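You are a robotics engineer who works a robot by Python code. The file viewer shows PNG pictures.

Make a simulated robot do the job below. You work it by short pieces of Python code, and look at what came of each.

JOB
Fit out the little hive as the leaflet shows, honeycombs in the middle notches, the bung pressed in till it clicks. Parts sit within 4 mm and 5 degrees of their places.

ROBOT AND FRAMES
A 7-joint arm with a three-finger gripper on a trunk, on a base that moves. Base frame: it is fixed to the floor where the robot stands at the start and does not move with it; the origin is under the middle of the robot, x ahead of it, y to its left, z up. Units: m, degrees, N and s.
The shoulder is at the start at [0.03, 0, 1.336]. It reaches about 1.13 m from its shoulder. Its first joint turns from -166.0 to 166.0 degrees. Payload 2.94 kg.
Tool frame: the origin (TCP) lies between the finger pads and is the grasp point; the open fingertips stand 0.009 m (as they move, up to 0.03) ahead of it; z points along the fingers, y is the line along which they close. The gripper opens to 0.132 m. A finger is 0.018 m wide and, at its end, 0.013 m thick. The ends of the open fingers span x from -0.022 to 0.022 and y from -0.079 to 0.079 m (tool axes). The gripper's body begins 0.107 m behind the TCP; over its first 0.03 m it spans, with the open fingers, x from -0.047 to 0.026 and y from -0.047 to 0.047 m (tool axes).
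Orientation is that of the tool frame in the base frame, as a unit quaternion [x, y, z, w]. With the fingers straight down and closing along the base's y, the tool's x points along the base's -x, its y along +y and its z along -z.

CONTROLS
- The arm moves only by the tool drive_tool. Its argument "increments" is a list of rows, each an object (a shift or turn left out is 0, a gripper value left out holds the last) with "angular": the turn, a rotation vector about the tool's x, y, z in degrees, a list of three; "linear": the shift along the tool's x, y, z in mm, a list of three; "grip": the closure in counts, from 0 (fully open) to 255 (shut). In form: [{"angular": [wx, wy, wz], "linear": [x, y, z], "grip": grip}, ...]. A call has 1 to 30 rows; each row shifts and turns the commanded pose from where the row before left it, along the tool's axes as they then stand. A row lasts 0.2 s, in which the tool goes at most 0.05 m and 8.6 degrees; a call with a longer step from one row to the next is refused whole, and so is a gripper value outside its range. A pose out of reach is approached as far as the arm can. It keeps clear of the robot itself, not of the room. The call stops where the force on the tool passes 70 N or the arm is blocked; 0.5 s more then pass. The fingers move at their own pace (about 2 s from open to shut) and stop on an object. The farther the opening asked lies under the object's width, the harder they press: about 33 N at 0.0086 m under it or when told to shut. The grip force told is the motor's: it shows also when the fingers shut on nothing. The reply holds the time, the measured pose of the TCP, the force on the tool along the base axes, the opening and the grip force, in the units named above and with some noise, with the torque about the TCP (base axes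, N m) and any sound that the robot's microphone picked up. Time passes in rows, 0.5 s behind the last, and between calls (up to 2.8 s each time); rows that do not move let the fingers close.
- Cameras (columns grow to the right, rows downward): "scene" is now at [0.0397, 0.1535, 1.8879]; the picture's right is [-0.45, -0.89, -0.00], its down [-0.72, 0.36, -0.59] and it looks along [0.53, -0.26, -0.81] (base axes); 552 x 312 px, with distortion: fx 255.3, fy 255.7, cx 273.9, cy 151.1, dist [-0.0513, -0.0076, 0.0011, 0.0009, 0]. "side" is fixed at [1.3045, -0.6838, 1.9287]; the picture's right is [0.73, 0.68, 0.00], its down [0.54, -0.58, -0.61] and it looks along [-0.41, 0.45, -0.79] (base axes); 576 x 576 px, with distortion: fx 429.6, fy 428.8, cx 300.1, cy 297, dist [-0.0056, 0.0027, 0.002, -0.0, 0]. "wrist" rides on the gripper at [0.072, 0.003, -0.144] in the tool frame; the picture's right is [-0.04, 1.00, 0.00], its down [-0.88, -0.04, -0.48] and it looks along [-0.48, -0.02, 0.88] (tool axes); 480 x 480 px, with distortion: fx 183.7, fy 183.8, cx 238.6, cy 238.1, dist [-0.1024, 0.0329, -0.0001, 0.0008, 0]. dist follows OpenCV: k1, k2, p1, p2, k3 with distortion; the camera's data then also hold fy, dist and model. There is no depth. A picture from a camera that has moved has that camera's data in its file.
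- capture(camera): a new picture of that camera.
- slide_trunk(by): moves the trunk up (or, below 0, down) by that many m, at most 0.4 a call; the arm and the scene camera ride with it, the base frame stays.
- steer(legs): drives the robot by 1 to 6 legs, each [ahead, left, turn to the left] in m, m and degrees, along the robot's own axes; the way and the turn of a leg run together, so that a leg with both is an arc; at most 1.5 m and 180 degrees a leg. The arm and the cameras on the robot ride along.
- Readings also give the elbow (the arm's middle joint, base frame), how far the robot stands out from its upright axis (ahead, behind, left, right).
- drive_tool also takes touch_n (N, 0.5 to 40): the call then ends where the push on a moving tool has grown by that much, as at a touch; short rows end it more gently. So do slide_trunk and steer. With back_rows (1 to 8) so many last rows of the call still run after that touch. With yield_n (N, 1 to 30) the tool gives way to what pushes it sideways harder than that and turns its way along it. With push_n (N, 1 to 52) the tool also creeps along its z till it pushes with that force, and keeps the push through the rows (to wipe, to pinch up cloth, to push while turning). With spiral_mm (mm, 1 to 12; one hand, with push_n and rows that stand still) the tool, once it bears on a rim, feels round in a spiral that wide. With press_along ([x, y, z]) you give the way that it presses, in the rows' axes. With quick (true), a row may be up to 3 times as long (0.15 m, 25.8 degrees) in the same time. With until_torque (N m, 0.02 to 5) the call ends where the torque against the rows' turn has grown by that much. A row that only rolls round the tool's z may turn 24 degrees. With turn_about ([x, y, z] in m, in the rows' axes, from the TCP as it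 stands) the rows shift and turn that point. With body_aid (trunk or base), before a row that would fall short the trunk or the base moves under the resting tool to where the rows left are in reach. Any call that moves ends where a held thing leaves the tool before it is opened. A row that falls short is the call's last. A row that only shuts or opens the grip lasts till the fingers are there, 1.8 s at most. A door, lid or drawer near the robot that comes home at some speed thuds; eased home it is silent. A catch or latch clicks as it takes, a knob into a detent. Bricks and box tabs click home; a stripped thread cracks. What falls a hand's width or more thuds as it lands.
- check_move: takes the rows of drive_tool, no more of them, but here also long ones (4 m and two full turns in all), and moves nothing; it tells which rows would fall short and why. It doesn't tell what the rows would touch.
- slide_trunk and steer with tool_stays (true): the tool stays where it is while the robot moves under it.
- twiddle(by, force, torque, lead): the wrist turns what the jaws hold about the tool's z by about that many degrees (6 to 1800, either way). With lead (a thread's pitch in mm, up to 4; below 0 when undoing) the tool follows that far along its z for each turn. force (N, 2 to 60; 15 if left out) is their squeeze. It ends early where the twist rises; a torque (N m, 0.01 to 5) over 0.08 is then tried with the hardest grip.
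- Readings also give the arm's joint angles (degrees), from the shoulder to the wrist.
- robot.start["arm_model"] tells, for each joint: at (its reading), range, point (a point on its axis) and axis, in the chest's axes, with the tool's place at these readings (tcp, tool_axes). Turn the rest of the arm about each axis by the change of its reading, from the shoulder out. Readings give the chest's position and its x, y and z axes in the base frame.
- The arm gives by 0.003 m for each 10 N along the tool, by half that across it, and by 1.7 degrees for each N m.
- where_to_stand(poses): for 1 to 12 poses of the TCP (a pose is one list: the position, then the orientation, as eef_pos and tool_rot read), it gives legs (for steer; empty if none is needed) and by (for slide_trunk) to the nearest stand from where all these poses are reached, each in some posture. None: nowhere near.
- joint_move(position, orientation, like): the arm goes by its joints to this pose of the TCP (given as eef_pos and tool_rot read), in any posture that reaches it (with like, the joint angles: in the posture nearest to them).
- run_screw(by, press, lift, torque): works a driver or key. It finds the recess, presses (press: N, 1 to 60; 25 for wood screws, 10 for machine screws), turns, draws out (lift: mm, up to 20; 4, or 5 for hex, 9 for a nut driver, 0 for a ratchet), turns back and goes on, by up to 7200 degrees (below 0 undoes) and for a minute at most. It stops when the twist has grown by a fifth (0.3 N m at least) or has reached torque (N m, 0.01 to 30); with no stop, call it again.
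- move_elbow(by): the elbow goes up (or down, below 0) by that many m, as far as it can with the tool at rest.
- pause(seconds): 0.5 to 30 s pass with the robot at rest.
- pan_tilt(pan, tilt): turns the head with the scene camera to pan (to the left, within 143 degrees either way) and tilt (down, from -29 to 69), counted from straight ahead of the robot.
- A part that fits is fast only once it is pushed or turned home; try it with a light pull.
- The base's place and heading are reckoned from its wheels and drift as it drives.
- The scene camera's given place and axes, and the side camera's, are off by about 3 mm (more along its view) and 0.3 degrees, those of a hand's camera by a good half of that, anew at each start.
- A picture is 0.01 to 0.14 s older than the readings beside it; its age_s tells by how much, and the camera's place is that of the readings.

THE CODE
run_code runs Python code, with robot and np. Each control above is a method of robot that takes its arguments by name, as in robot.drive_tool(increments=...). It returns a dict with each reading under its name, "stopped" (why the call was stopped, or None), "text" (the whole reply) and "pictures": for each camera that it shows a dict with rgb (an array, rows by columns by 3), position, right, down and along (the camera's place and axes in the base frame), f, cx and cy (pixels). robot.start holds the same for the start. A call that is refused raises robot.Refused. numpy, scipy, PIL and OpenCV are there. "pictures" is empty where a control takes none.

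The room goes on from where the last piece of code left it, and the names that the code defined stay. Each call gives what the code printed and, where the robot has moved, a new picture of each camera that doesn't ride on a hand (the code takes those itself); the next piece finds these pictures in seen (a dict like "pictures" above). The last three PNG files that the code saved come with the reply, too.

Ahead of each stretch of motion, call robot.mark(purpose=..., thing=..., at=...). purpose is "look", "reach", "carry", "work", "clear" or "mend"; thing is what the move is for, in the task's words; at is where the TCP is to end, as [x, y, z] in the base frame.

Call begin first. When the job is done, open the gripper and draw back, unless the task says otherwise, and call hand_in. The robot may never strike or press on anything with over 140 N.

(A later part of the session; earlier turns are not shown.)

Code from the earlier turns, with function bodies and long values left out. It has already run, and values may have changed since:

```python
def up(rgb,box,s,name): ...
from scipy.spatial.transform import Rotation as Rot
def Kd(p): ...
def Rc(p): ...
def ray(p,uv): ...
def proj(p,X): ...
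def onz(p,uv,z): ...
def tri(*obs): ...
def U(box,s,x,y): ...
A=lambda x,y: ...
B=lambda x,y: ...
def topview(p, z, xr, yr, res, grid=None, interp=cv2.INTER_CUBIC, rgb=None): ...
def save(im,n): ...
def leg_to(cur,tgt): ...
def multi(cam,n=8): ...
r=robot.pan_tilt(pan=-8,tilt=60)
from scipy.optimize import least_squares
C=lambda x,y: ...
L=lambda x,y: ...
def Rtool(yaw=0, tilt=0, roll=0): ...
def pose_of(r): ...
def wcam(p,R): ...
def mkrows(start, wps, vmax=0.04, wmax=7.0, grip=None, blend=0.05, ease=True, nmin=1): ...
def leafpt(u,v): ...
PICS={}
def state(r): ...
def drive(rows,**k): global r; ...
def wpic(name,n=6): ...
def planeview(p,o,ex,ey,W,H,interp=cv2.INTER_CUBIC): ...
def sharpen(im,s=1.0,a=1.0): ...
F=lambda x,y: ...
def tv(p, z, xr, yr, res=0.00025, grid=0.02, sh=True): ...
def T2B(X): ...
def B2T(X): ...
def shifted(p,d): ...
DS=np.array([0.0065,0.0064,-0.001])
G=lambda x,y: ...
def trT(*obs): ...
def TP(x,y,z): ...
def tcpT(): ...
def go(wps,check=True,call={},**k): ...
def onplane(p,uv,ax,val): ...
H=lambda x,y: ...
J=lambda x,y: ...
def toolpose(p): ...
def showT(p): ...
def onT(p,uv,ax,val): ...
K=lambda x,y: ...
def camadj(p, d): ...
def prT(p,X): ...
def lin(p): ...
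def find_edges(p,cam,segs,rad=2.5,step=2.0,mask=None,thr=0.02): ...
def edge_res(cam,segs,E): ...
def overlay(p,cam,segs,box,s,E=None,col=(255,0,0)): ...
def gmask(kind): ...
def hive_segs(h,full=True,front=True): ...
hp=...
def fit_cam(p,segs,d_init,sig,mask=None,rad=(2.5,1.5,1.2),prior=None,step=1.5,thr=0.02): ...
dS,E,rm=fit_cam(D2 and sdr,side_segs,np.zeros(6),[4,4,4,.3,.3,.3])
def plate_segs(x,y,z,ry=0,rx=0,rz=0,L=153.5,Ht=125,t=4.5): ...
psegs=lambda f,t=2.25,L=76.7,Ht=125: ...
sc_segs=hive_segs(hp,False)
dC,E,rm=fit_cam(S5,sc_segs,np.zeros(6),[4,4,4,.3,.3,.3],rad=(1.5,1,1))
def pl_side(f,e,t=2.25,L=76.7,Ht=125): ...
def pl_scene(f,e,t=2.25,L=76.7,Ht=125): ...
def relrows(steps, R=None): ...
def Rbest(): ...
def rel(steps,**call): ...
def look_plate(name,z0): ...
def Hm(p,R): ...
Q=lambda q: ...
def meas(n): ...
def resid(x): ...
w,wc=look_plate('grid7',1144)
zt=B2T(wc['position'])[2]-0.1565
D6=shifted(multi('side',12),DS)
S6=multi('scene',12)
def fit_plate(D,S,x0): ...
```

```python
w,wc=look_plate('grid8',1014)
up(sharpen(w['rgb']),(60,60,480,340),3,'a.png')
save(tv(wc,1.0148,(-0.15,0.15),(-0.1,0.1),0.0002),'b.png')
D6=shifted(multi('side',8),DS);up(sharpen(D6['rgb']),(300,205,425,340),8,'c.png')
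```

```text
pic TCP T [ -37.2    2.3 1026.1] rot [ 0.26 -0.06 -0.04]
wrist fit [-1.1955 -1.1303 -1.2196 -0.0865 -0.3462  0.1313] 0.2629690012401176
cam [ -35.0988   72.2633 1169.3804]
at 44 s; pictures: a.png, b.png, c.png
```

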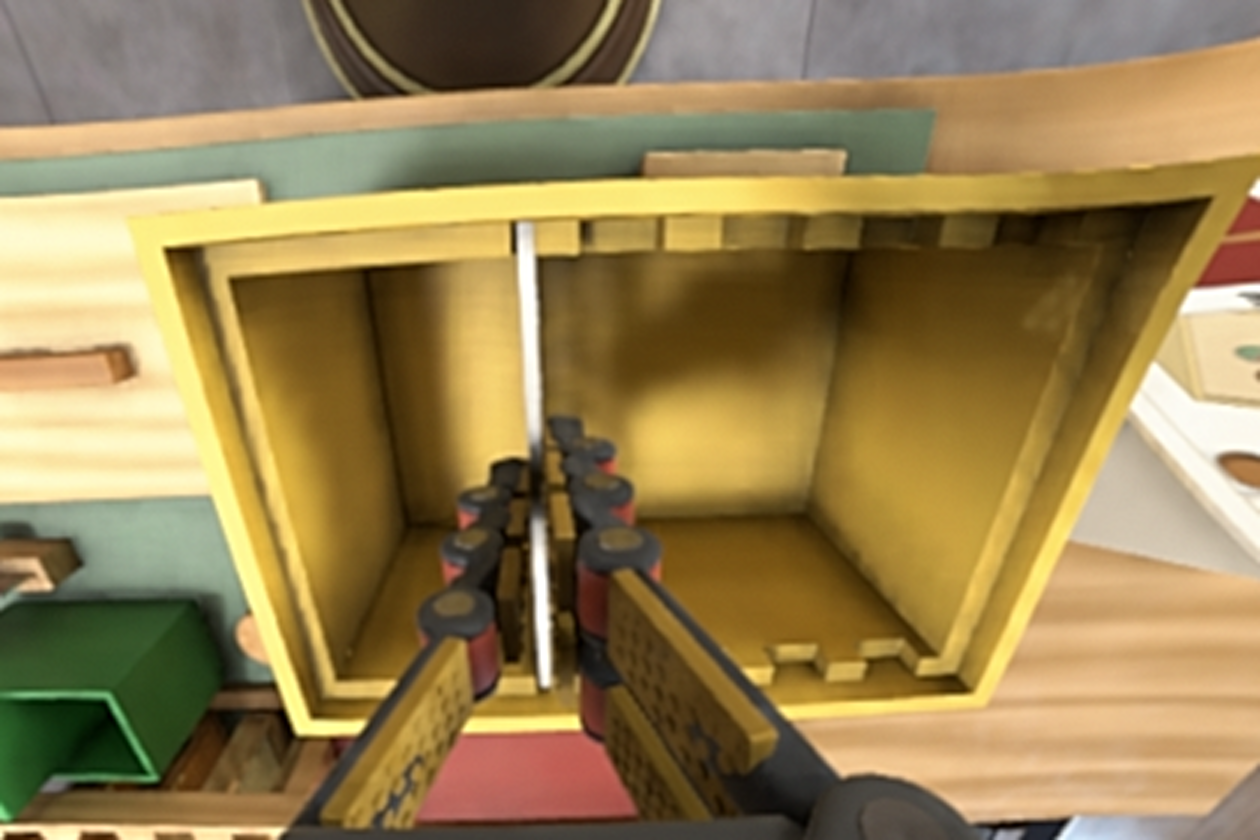

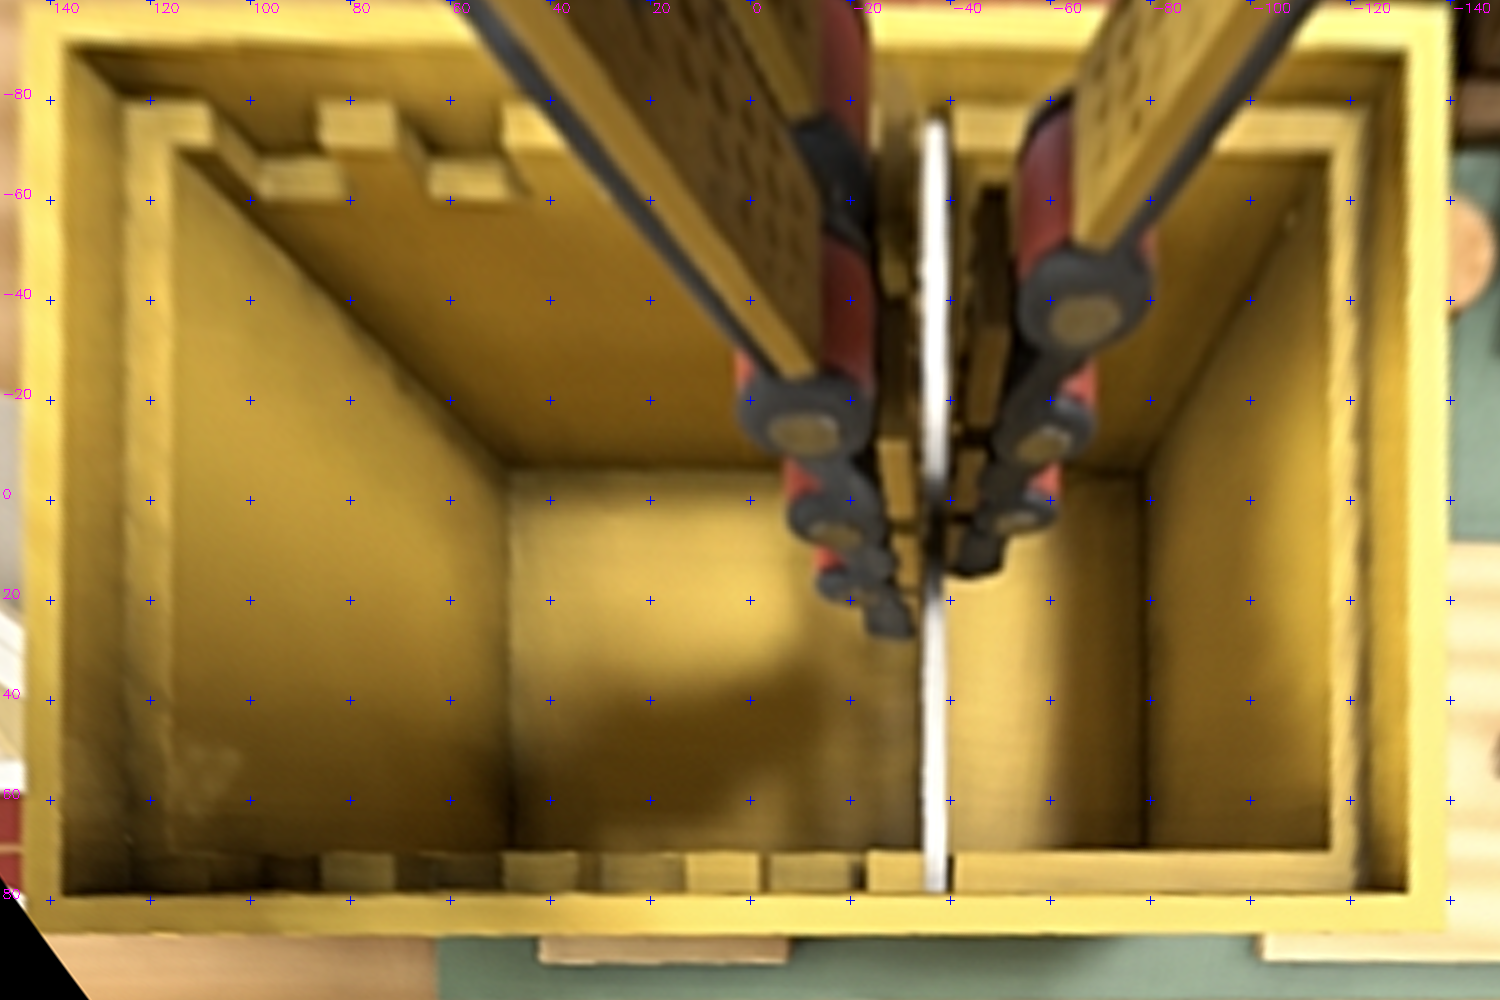

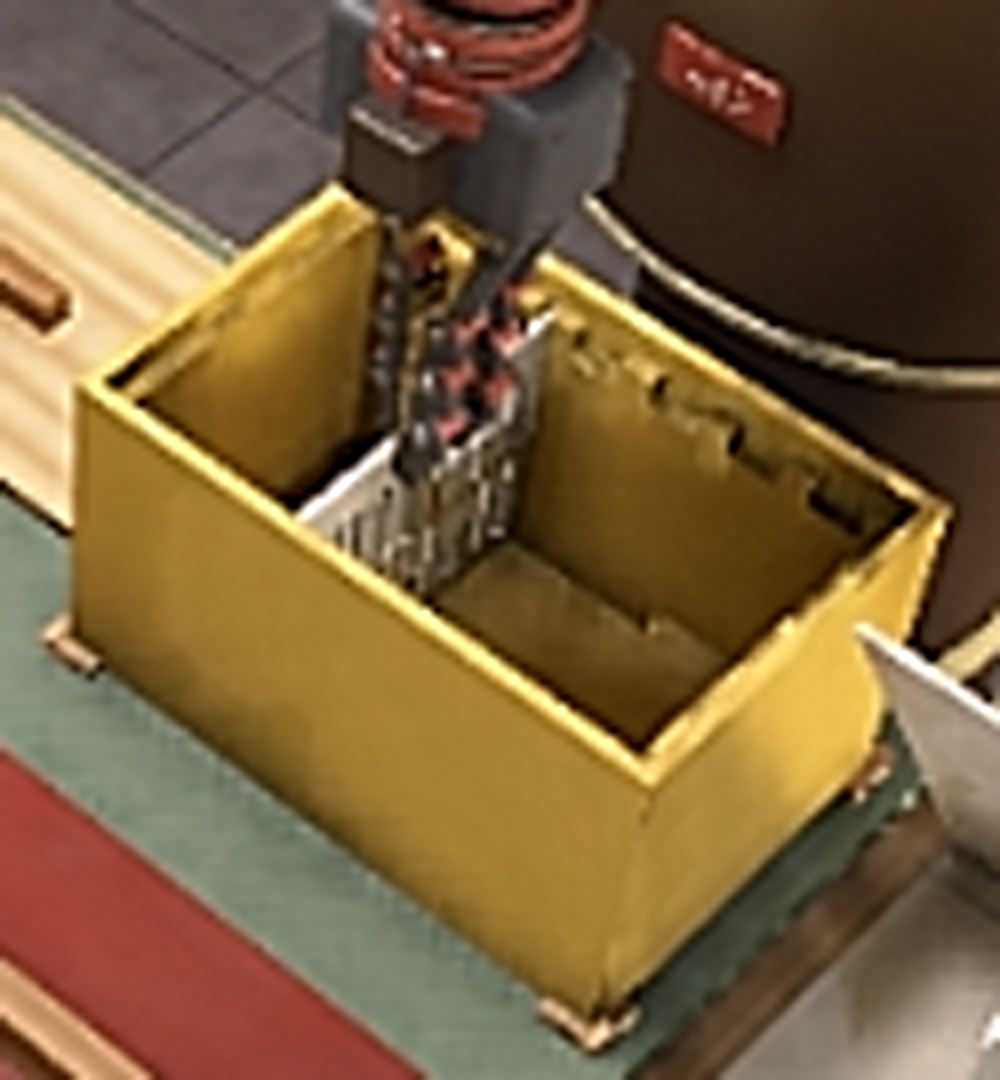

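```python
def G_(mm): return int(round(255-mm/0.517))
robot.mark(purpose='clear',thing='grid (queen excluder)',at=[float(v) for v in TP(-37,2,1080)])
drive([{'grip':G_(30)}])
robot.mark(purpose='reach',thing='feeder',at=[float(v) for v in TP(-336.5,-153.5,1008)])
go([(TP(-37,2,1090),Rtool(0)),(TP(-336.5,-153.5,1060),Rtool(-1))],blend=0.025)
w=wpic('feed1',8);showT(w);up(sharpen(w['rgb']),(60,0,420,340),4,'a.png')
save(tv(w,0.9695,(-0.43,-0.24),(-0.22,-0.04),0.0002),'b.png')
save(tv(w,0.997,(-0.43,-0.24),(-0.22,-0.04),0.0002),'c.png')
```

```text
clock: 45.4 | eef_pos: [0.8465, 0.0477, 1.0258] | tool_rot: [0.716, 0.698, 0.003, -0.002] | force: [0.4, 0.0, 0.2] | mean force: [-0.24, -0.58, -0.01] | torque: [-0.02, 0.01, -0.03] | grip_width: 0.0302 | finger_force: 0.1 | joint angles: [-7.8, 2.2, 54.5, 96.2, 0.2, 27.1, 7.7] | joints allow a turn about the tool's z of: [160.0, -180.0] | trunk travel left (down, up): [-0.398, 0.142] | robot x, y, heading: [0.7952, 0.5221, -91.4]
clock: 49.0 | eef_pos: [0.543, -0.1007, 1.0609] | tool_rot: [0.722, 0.692, -0.001, 0.003] | force: [-0.7, -0.8, 0.4] | torque: [-0.03, -0.01, 0.02] | grip_width: 0.0302 | finger_force: 0.0 | joint angles: [22.0, 24.8, 40.2, 69.8, 0.5, 44.7, -21.2] | joints allow a turn about the tool's z of: [190.0, -150.0] | trunk travel left (down, up): [-0.398, 0.142] | robot x, y, heading: [0.7952, 0.5221, -91.4]
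TCP in T [-336.3 -154.  1060.9] rot [-0.33 -0.16 -1.03] open 0.0302 F [-0.7, -0.8, 0.4]
pic TCP T [-336.  -153.6 1060.5] rot [-0.32 -0.17 -1.03]
at 49 s; pictures: scene, side, a.png, b.png, c.png
```

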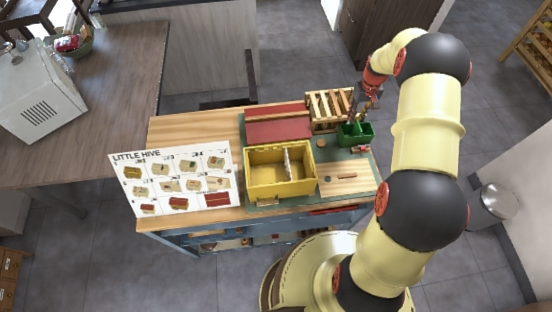

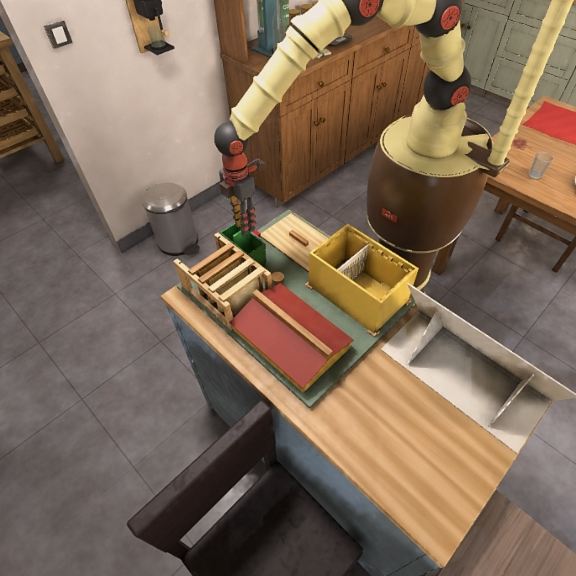

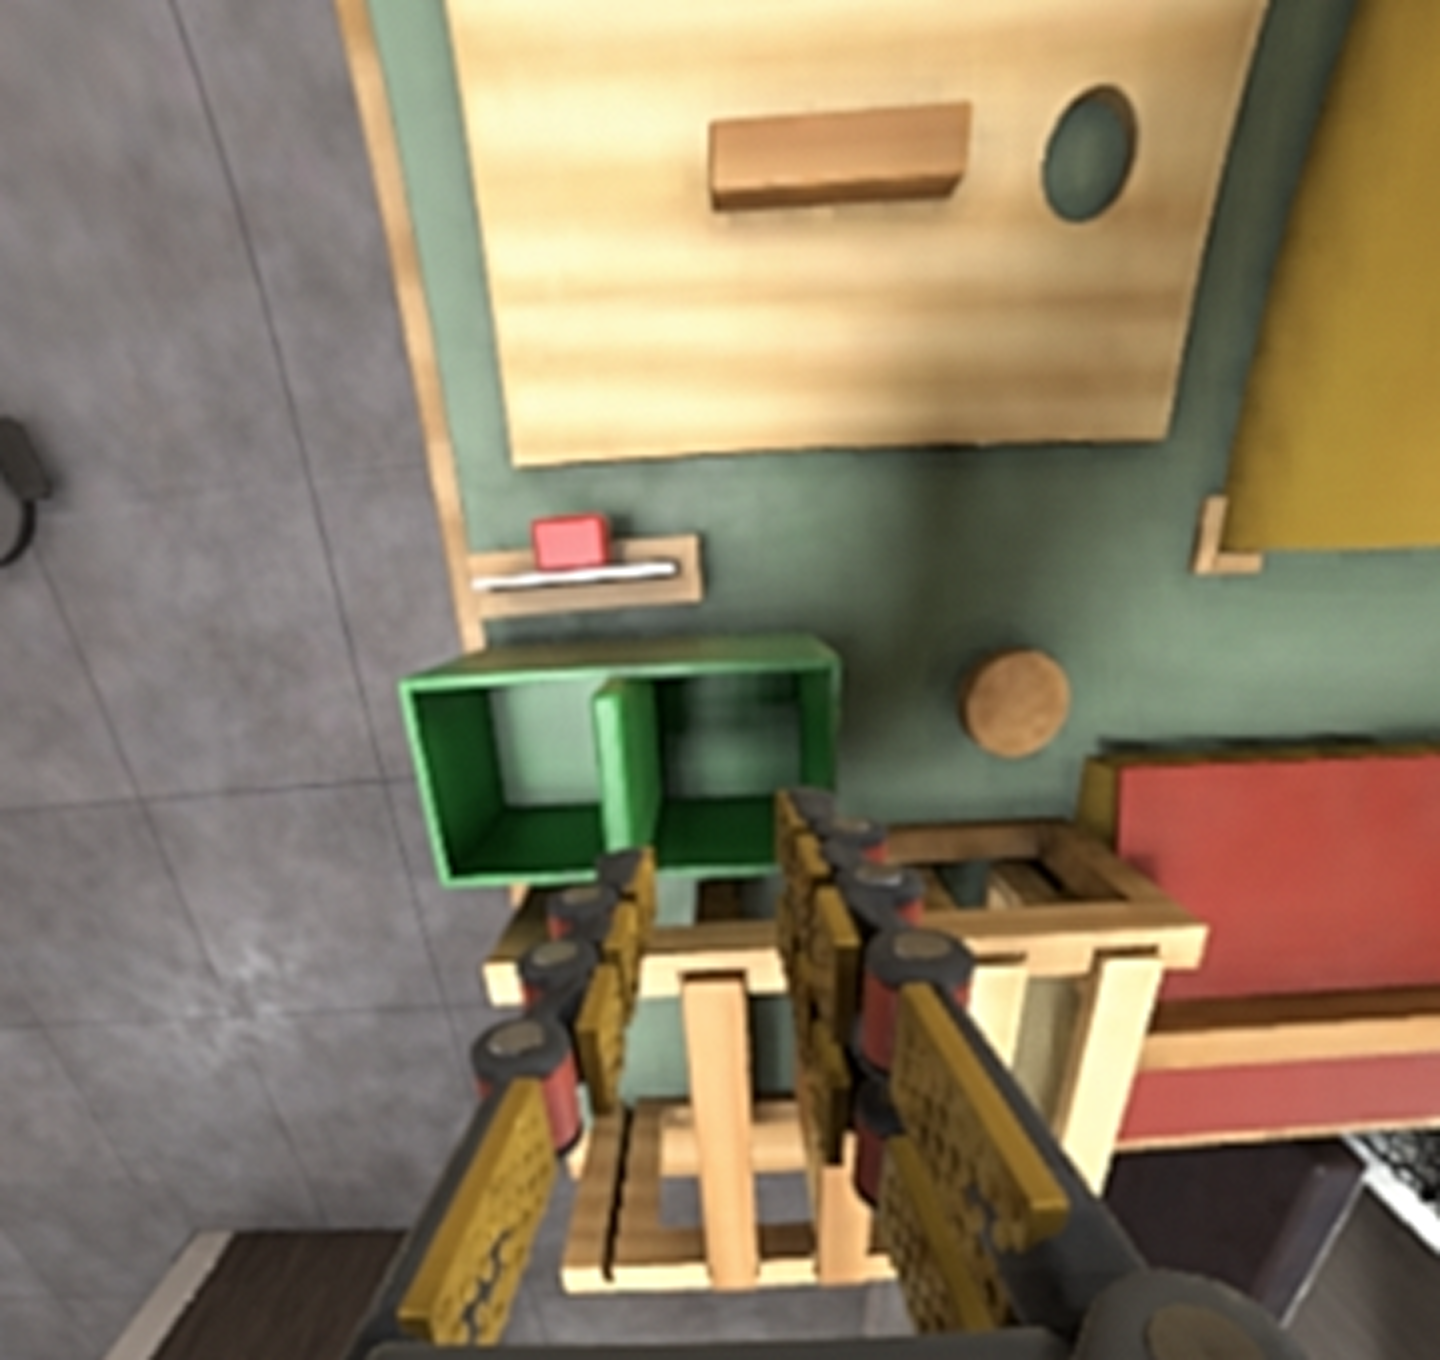

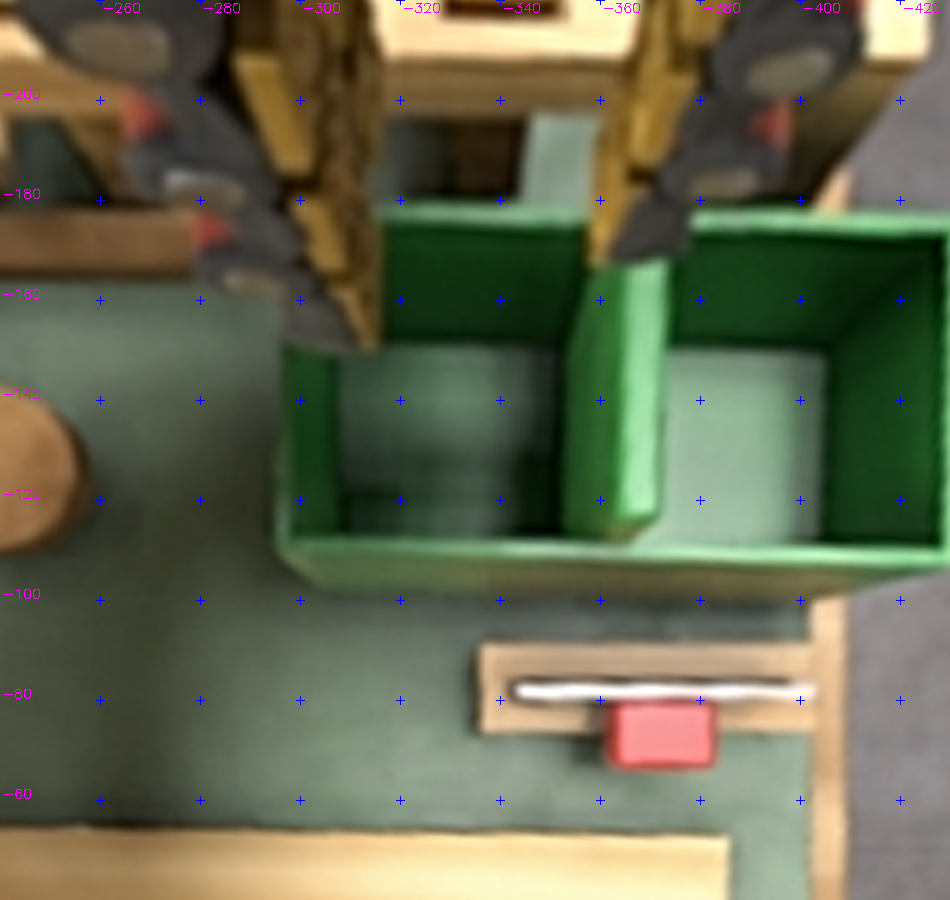

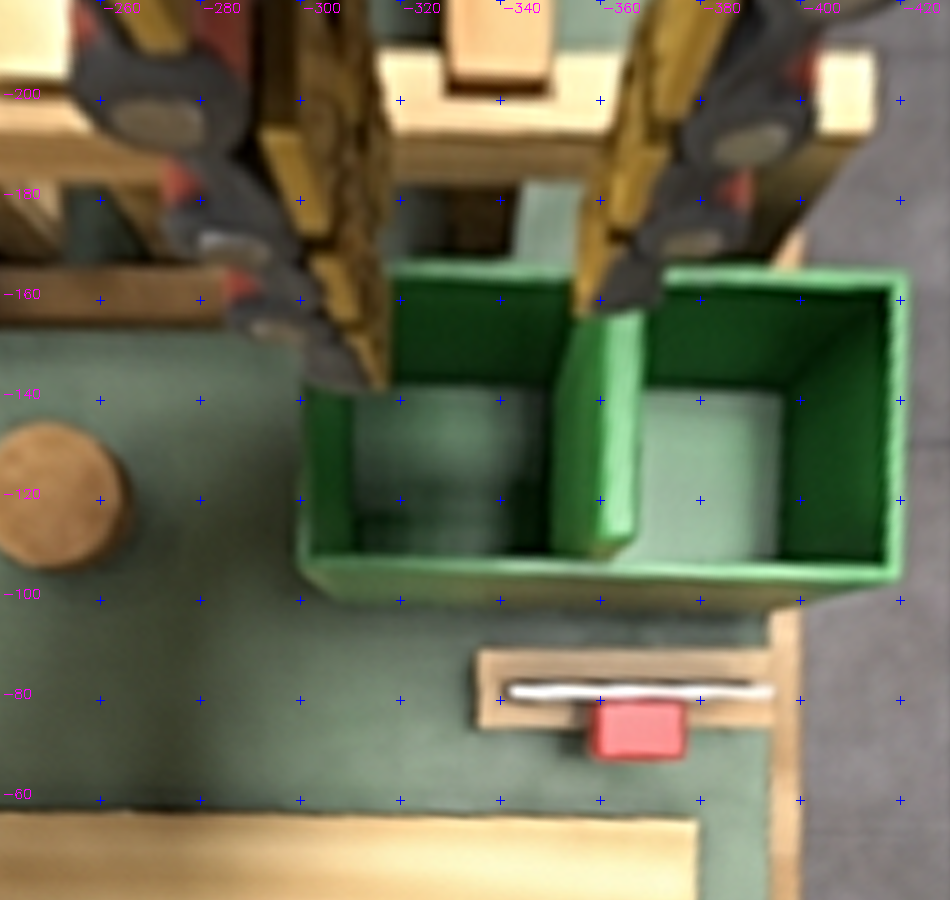

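```python
DW=np.array([-1.2,-1.1,-0.5,0,-0.35,0.1])   # standing correction of the hand camera at yaw 0
def feeder_segs(x,y,yaw,zt=969.5,zh=997.,A=68,B=35,t=3,hw=30.5,ht=4,plate=True):
    c,s=np.cos(np.radians(yaw)),np.sin(np.radians(yaw))
    f=lambda u,v,z:np.array([x+c*u-s*v,y+s*u+c*v,z])
    S=[]
    for e in(1,-1):
        for (a_,b_) in((A,B),(A-t,B-t)):
            S+= [(f(e*a_,-b_+4,zt),f(e*a_,b_-4,zt)),(f(-a_+4,e*b_,zt),f(-16,e*b_,zt)),(f(20,e*b_,zt),f(a_-4,e*b_,zt))]
        if plate:S+=[(f(e*ht,-hw+3,zh),f(e*ht,hw-3,zh))]
    return S
fd=PICS['feed1'];fdc=camadj(fd,DW);g4=PICS['grid4'];g1=PICS['grid1']
m=np.zeros((480,480),np.uint8);m[208:,200:228]=1;m[193:,250:300]=1
vs=[(fd,m,0),(g4,None,1),(g1,None,1)]
x=np.array([-364,-143,-1,-336.5,-153.5,-1,969.5,997,68,35,3,4])
for ra in(2,1.3,1.2):
    sg=lambda x,k:feeder_segs(*x[3*k:3*k+3],zt=x[6],zh=x[7],A=x[8],B=x[9],t=x[10],ht=x[11])
    Es=[find_edges(p,camadj(p,DW),sg(x,k),rad=ra,mask=m_,step=1.5) for p,m_,k in vs]
    s=least_squares(lambda x:np.concatenate([edge_res(camadj(p,DW),sg(x,k),E)/0.3 for (p,m_,k),E in zip(vs,Es)]+[(x[6:8]-[969.5,997])/.5]),x,loss='soft_l1');x=s.x
print(x);FE=x.copy()
save(overlay(fd,fdc,sg(x,0),(150,150,290,235),9,Es[0]),'a.png')
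D6=shifted(multi('side',8),DS);save(overlay(D6,camadj(D6,dS),sg(x,0),(195,200,295,300),10),'b.png')
```

```text
[-363.4015 -143.9153   -1.2886 -336.7028 -154.3468   -0.6364  970.9574 1004.9962   66.8699   34.7225    3.018     3.5353]
at 49 s; pictures: a.png, b.png
```

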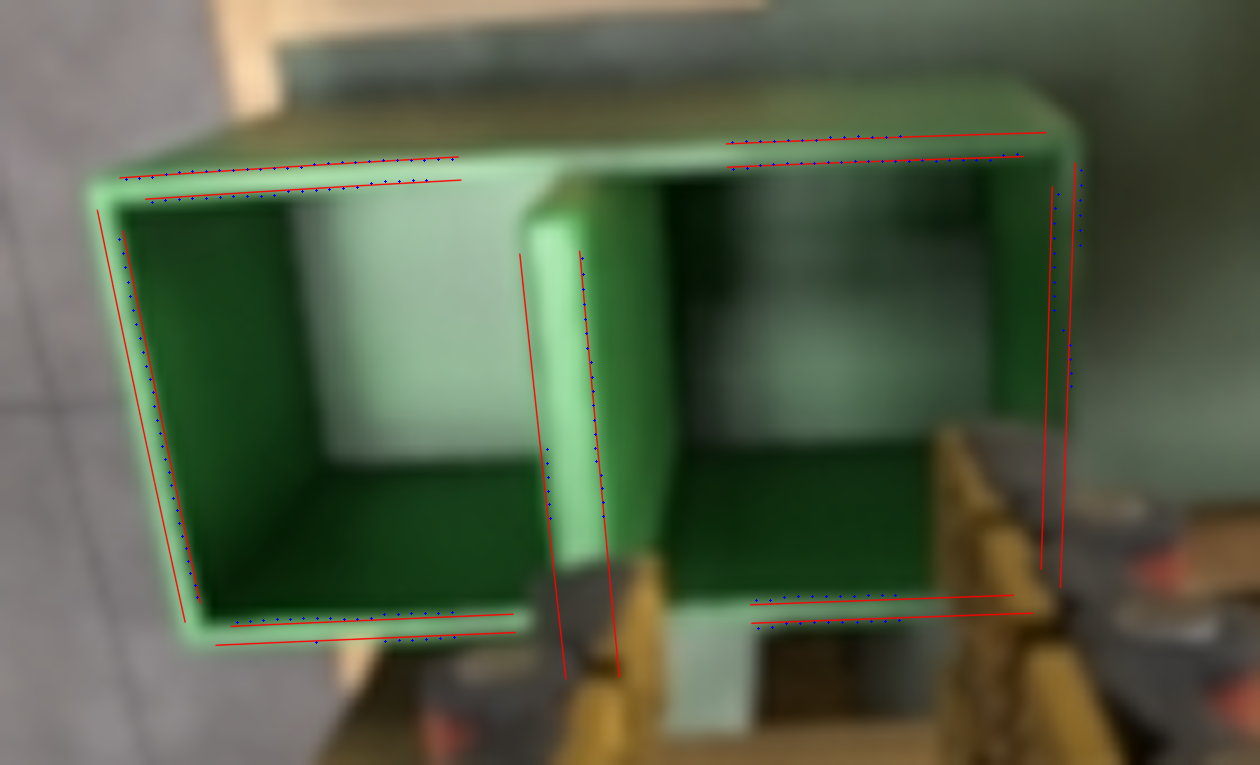

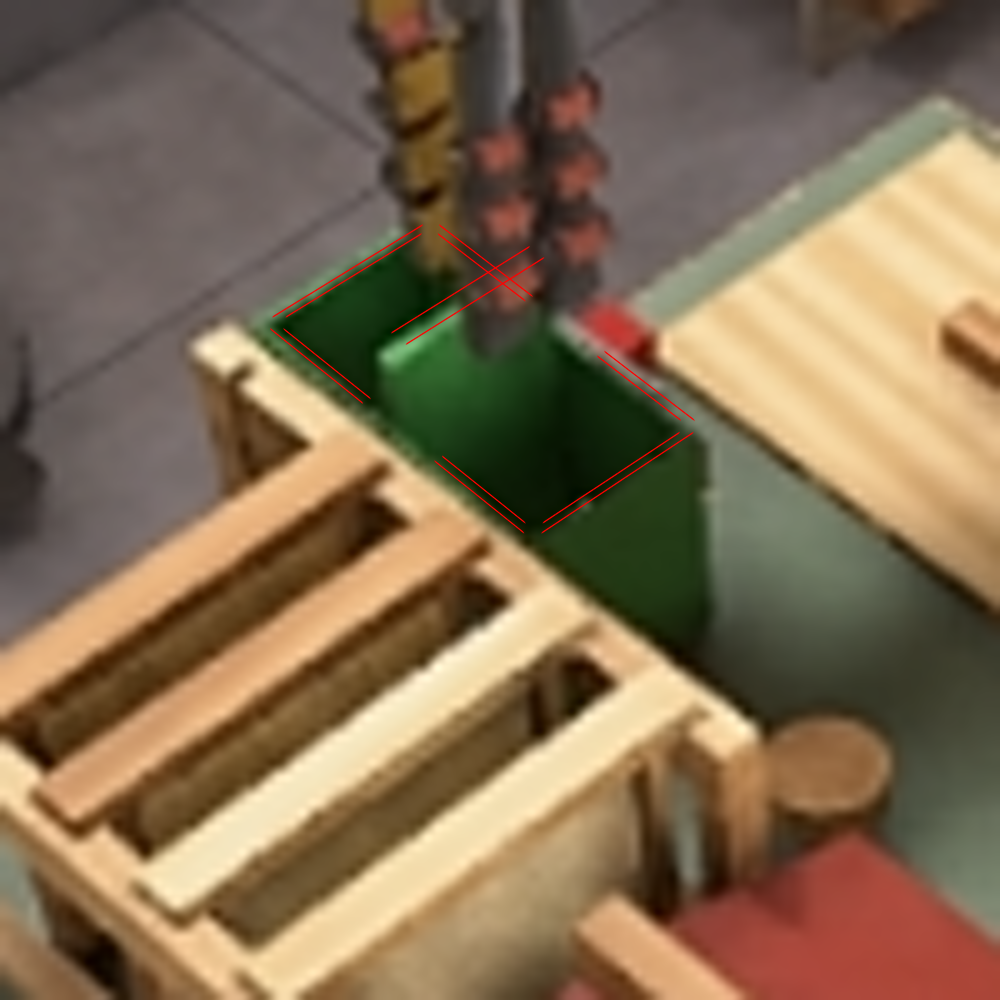

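```python
robot.mark(purpose='reach',thing='feeder',at=[float(v) for v in TP(-363.8,-143.5,1007)])
go([(TP(-363.8,-143.5,1042),Rtool(-1.5)),(TP(-363.8,-143.5,1007),Rtool(-1.5))],vmax=0.015,blend=0.012)
w=wpic('feed2',8);showT(w);up(sharpen(w['rgb']),(120,100,360,340),5,'a.png')
save(tv(camadj(w,DW),0.9705,(-0.45,-0.26),(-0.22,-0.04),0.0002),'b.png')
```

```text
clock: 50.9 | eef_pos: [0.5151, -0.0893, 1.0071] | tool_rot: [0.725, 0.689, -0.001, -0.001] | force: [0.7, 0.7, 0.0] | torque: [0.01, -0.02, 0.03] | grip_width: 0.0302 | finger_force: 0.0 | joint angles: [24.5, 29.6, 41.4, 67.8, 0.0, 40.9, -22.9] | joints allow a turn about the tool's z of: [190.0, -150.0] | trunk travel left (down, up): [-0.398, 0.142] | robot x, y, heading: [0.7952, 0.5221, -91.4]
TCP in T [-364.5 -143.2 1007.1] rot [ 0.    0.16 -1.52] open 0.0302 F [0.7, 0.7, 0.0]
pic TCP T [-364.8 -142.  1008. ] rot [ 0.06  0.05 -1.48]
at 51 s; pictures: scene, side, a.png, b.png
```

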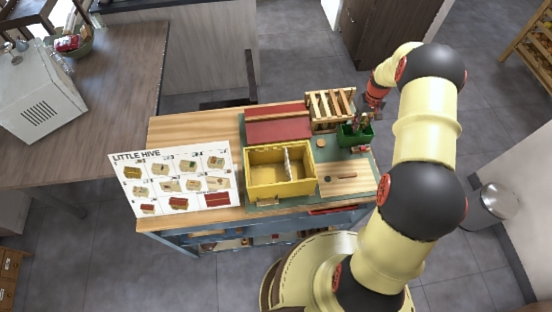

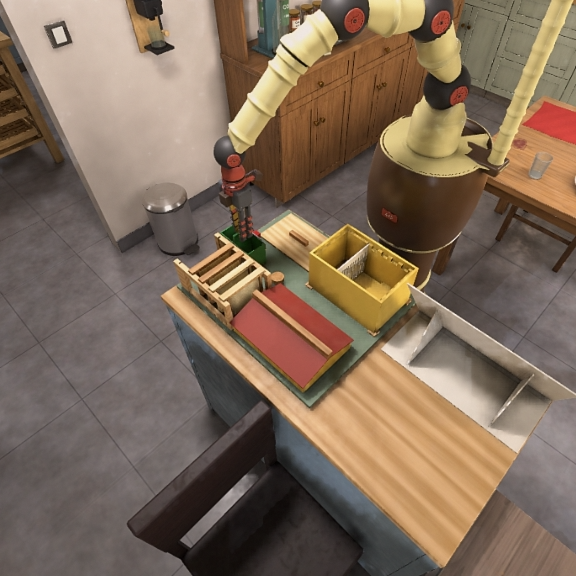

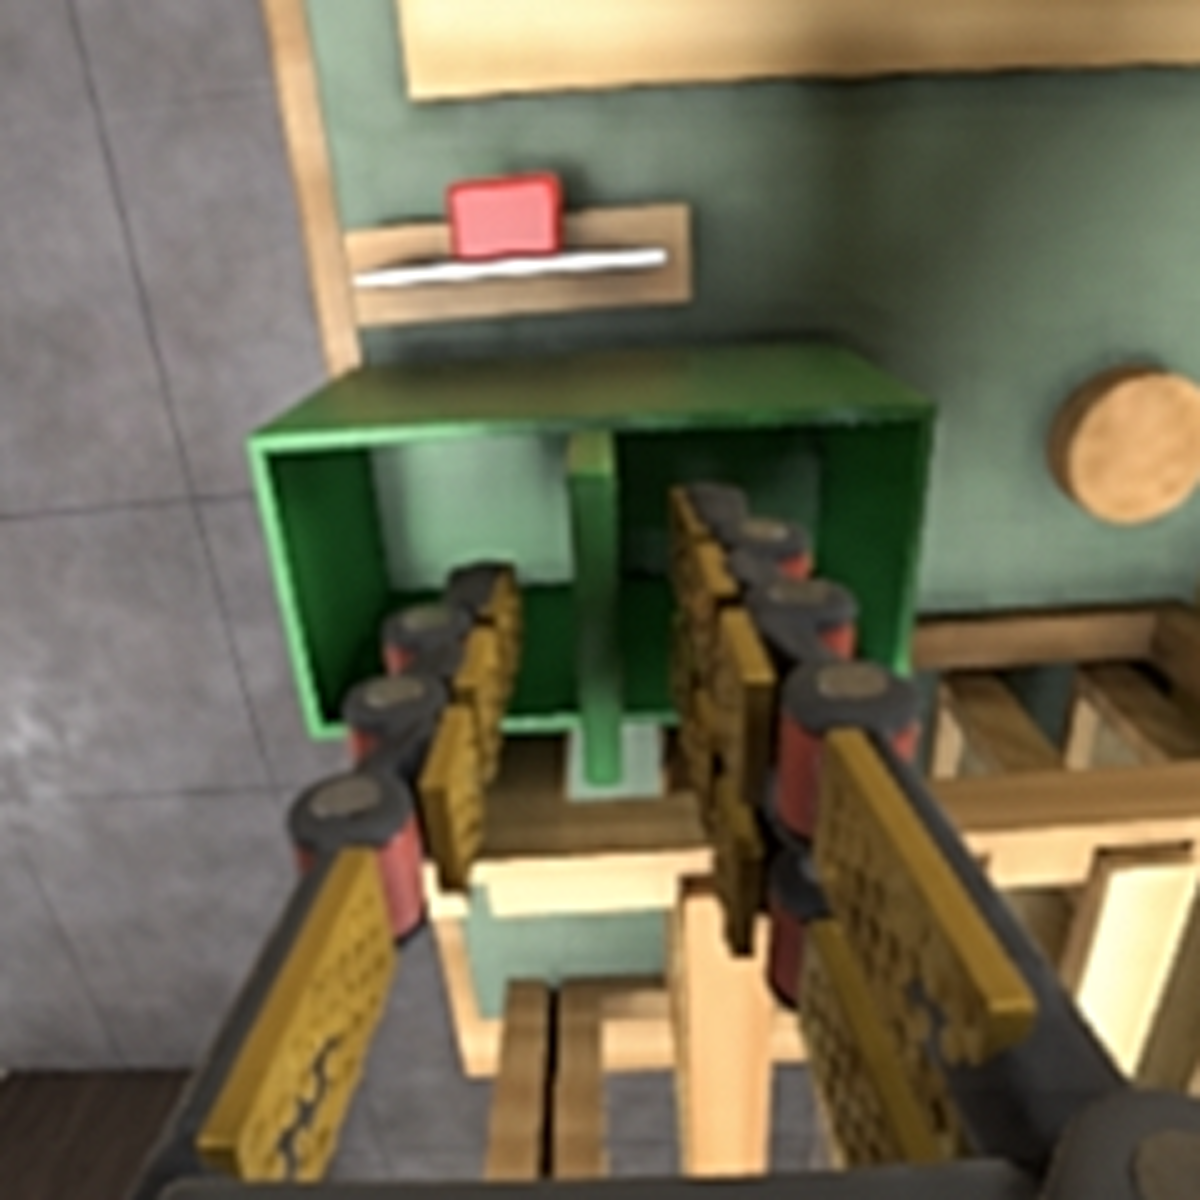

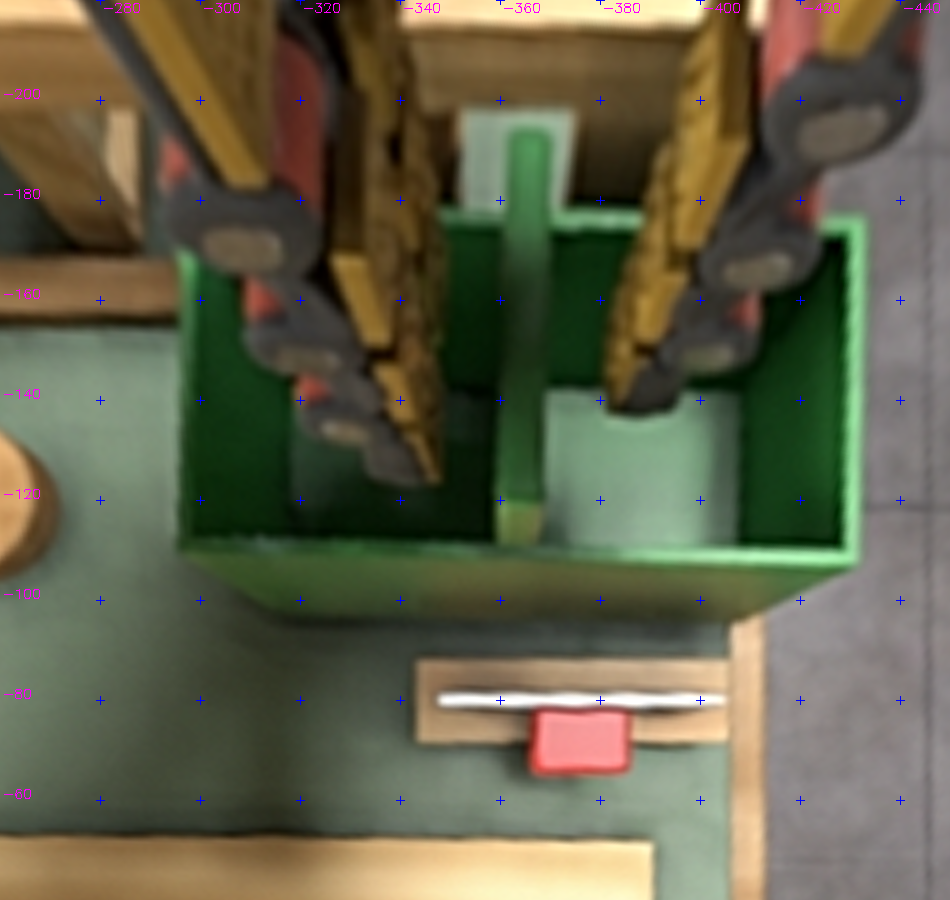

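```python
drive([{'grip':255}]);tcpT()
w=wpic('feed3',8);showT(w)
assert 0.004<r['grip_width']<0.010
robot.mark(purpose='carry',thing='feeder into the right compartment',at=[float(v) for v in TP(-78.3,1.4,1019)])
p,R=pose_of(r)
Rg=Rot.from_matrix([toolpose(PICS['feed2'])[1],toolpose(w)[1],PICS['feed2']['tcp'][1],R]).mean().as_matrix()
Rt=Rot.from_euler('z',-90+1.4,degrees=True).as_matrix()@Rg
go([(p+[0,0,0.175],Rg),(TP(-78.3,1.4,1180),Rt)],blend=0.04)
w=wpic('feed4',8);showT(w);up(sharpen(w['rgb']),(100,40,380,340),4,'a.png')
```

```text
clock: 52.0 | eef_pos: [0.5152, -0.0897, 1.0072] | tool_rot: [0.724, 0.69, 0.0, -0.001] | force: [-0.4, -0.2, 0.7] | mean force: [-0.06, -0.14, -0.07] | torque: [0.02, -0.02, -0.04] | grip_width: 0.0078 | finger_force: 32.0 | joint angles: [24.5, 29.6, 41.3, 67.7, 0.0, 41.1, -22.9] | joints allow a turn about the tool's z of: [190.0, -150.0] | trunk travel left (down, up): [-0.398, 0.142] | robot x, y, heading: [0.7952, 0.5221, -91.4]
TCP in T [-364.4 -143.6 1007.2] rot [ 0.08  0.08 -1.35] open 0.0078 F [-0.4, -0.2, 0.7]
pic TCP T [-363.9 -142.7 1007.3] rot [ 0.13 -0.   -1.53]
clock: 57.2 | eef_pos: [0.8055, 0.048, 1.1792] | tool_rot: [1.0, -0.016, -0.001, -0.002] | force: [-0.4, 0.3, -0.7] | torque: [-0.03, -0.02, -0.02] | grip_width: 0.0078 | finger_force: 32.7 | joint angles: [-2.5, -9.6, 43.1, 101.8, 0.0, 44.7, 93.1] | joints allow a turn about the tool's z of: [80.0, -260.0] | trunk travel left (down, up): [-0.398, 0.142] | robot x, y, heading: [0.7952, 0.5221, -91.4]
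TCP in T [ -77.6    1.1 1179.2] rot [  0.09   0.27 -90.43] open 0.0078 F [-0.4, 0.3, -0.7]
pic TCP T [ -76.8    1.9 1179.4] rot [  0.15   0.24 -90.52]
at 57 s; pictures: scene, side, a.png
```

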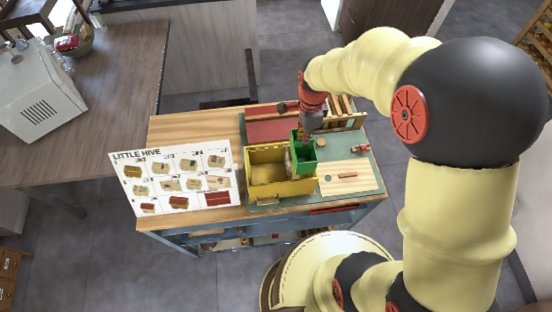

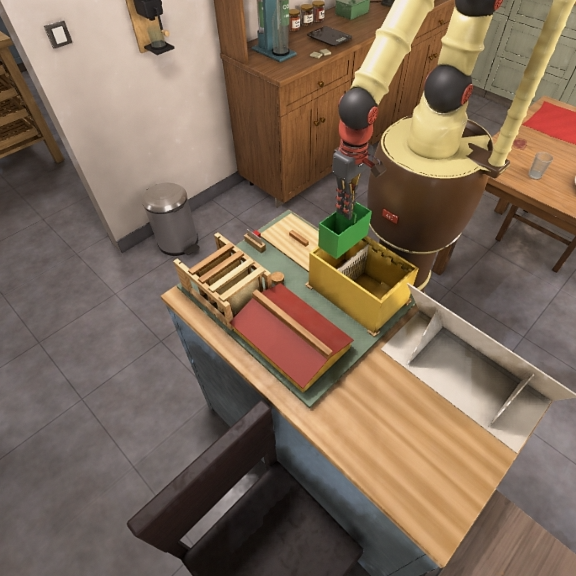

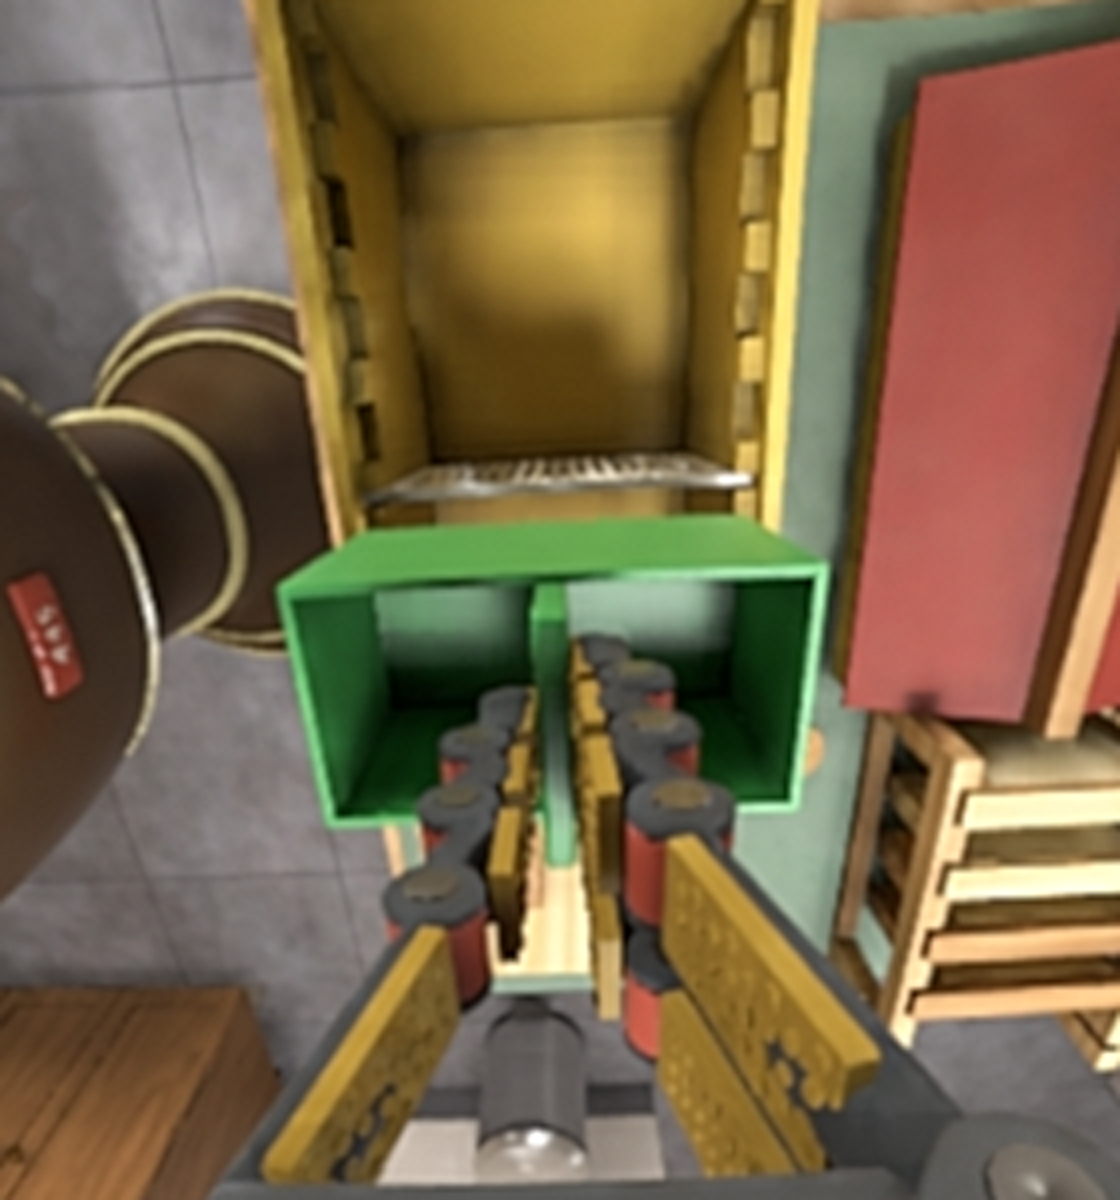

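```python
def DWat(yaw):
    Z=Rot.from_euler('z',yaw,degrees=True).as_matrix()
    return np.r_[Z@np.array([-1.2,0.0,-0.5])+[0,-1.2,0],Z@np.array([0,-0.35,0.1])]
def feeder_in_hive(w,ztop,mtop=160):
    m=np.zeros((480,480),np.uint8);m[mtop:]=1
    segs=[s_ for s_ in hive_segs(hp) if not(s_[0][2]==hp['zf'])]+[([-30,s_*hp['bl'],hp['zf']],[110,s_*hp['bl'],hp['zf']]) for s_ in(1,-1)]+[([hp['al'],-60,hp['zf']],[hp['al'],60,hp['zf']])]
    d,E,rm=fit_cam(w,segs,DWat(-90),[1,1,1,.12,.12,.15],mask=m);wc=camadj(w,d);print('fit',d,rm)
    m=np.zeros((480,480),np.uint8);m[205:,200:285]=1;m[195:,238:275]=1
    def sg(x):
        S=feeder_segs(x[0],x[1],x[2],zt=x[3],A=x[4],B=x[5],t=3,plate=False)
        c,s=np.cos(np.radians(x[2])),np.sin(np.radians(x[2]));f=lambda u,v,z:np.array([x[0]+c*u-s*v,x[1]+s*u+c*v,z])
        return S+[(f(-60,x[5],x[3]-92.5)+[x[6],0,0],f(60,x[5],x[3]-92.5)+[x[6],0,0])]
    x=np.array([B2T(wc['position'])[0]*1000-72,0,-90.3,ztop,67.2,34.7,0])
    for ra in(2.5,1.3,1.2):
        E2=find_edges(w,wc,sg(x),rad=ra,mask=m,step=1.5)
        x=least_squares(lambda x:np.r_[edge_res(wc,sg(x),E2)/0.3,(x[3:6]-[ztop,67.2,34.7])/[.3,.5,.5]],x,loss='soft_l1').x
    print('feeder x,y,yaw,ztop,A,B,bottom dx',x)
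    return overlay(w,wc,segs+sg(x),(140,20,340,260),5,np.r_[E,E2])
save(feeder_in_hive(w,1179.3-37),'a.png')
```

```text
fit [-1.4133  3.8308 -1.0327 -0.5862  0.0502 -0.0405] 0.311989439582688
feeder x,y,yaw,ztop,A,B,bottom dx [ -77.8401    0.4455  -90.7565 1142.3008   67.8406   34.5028   -0.7169]
at 57 s; pictures: a.png
```

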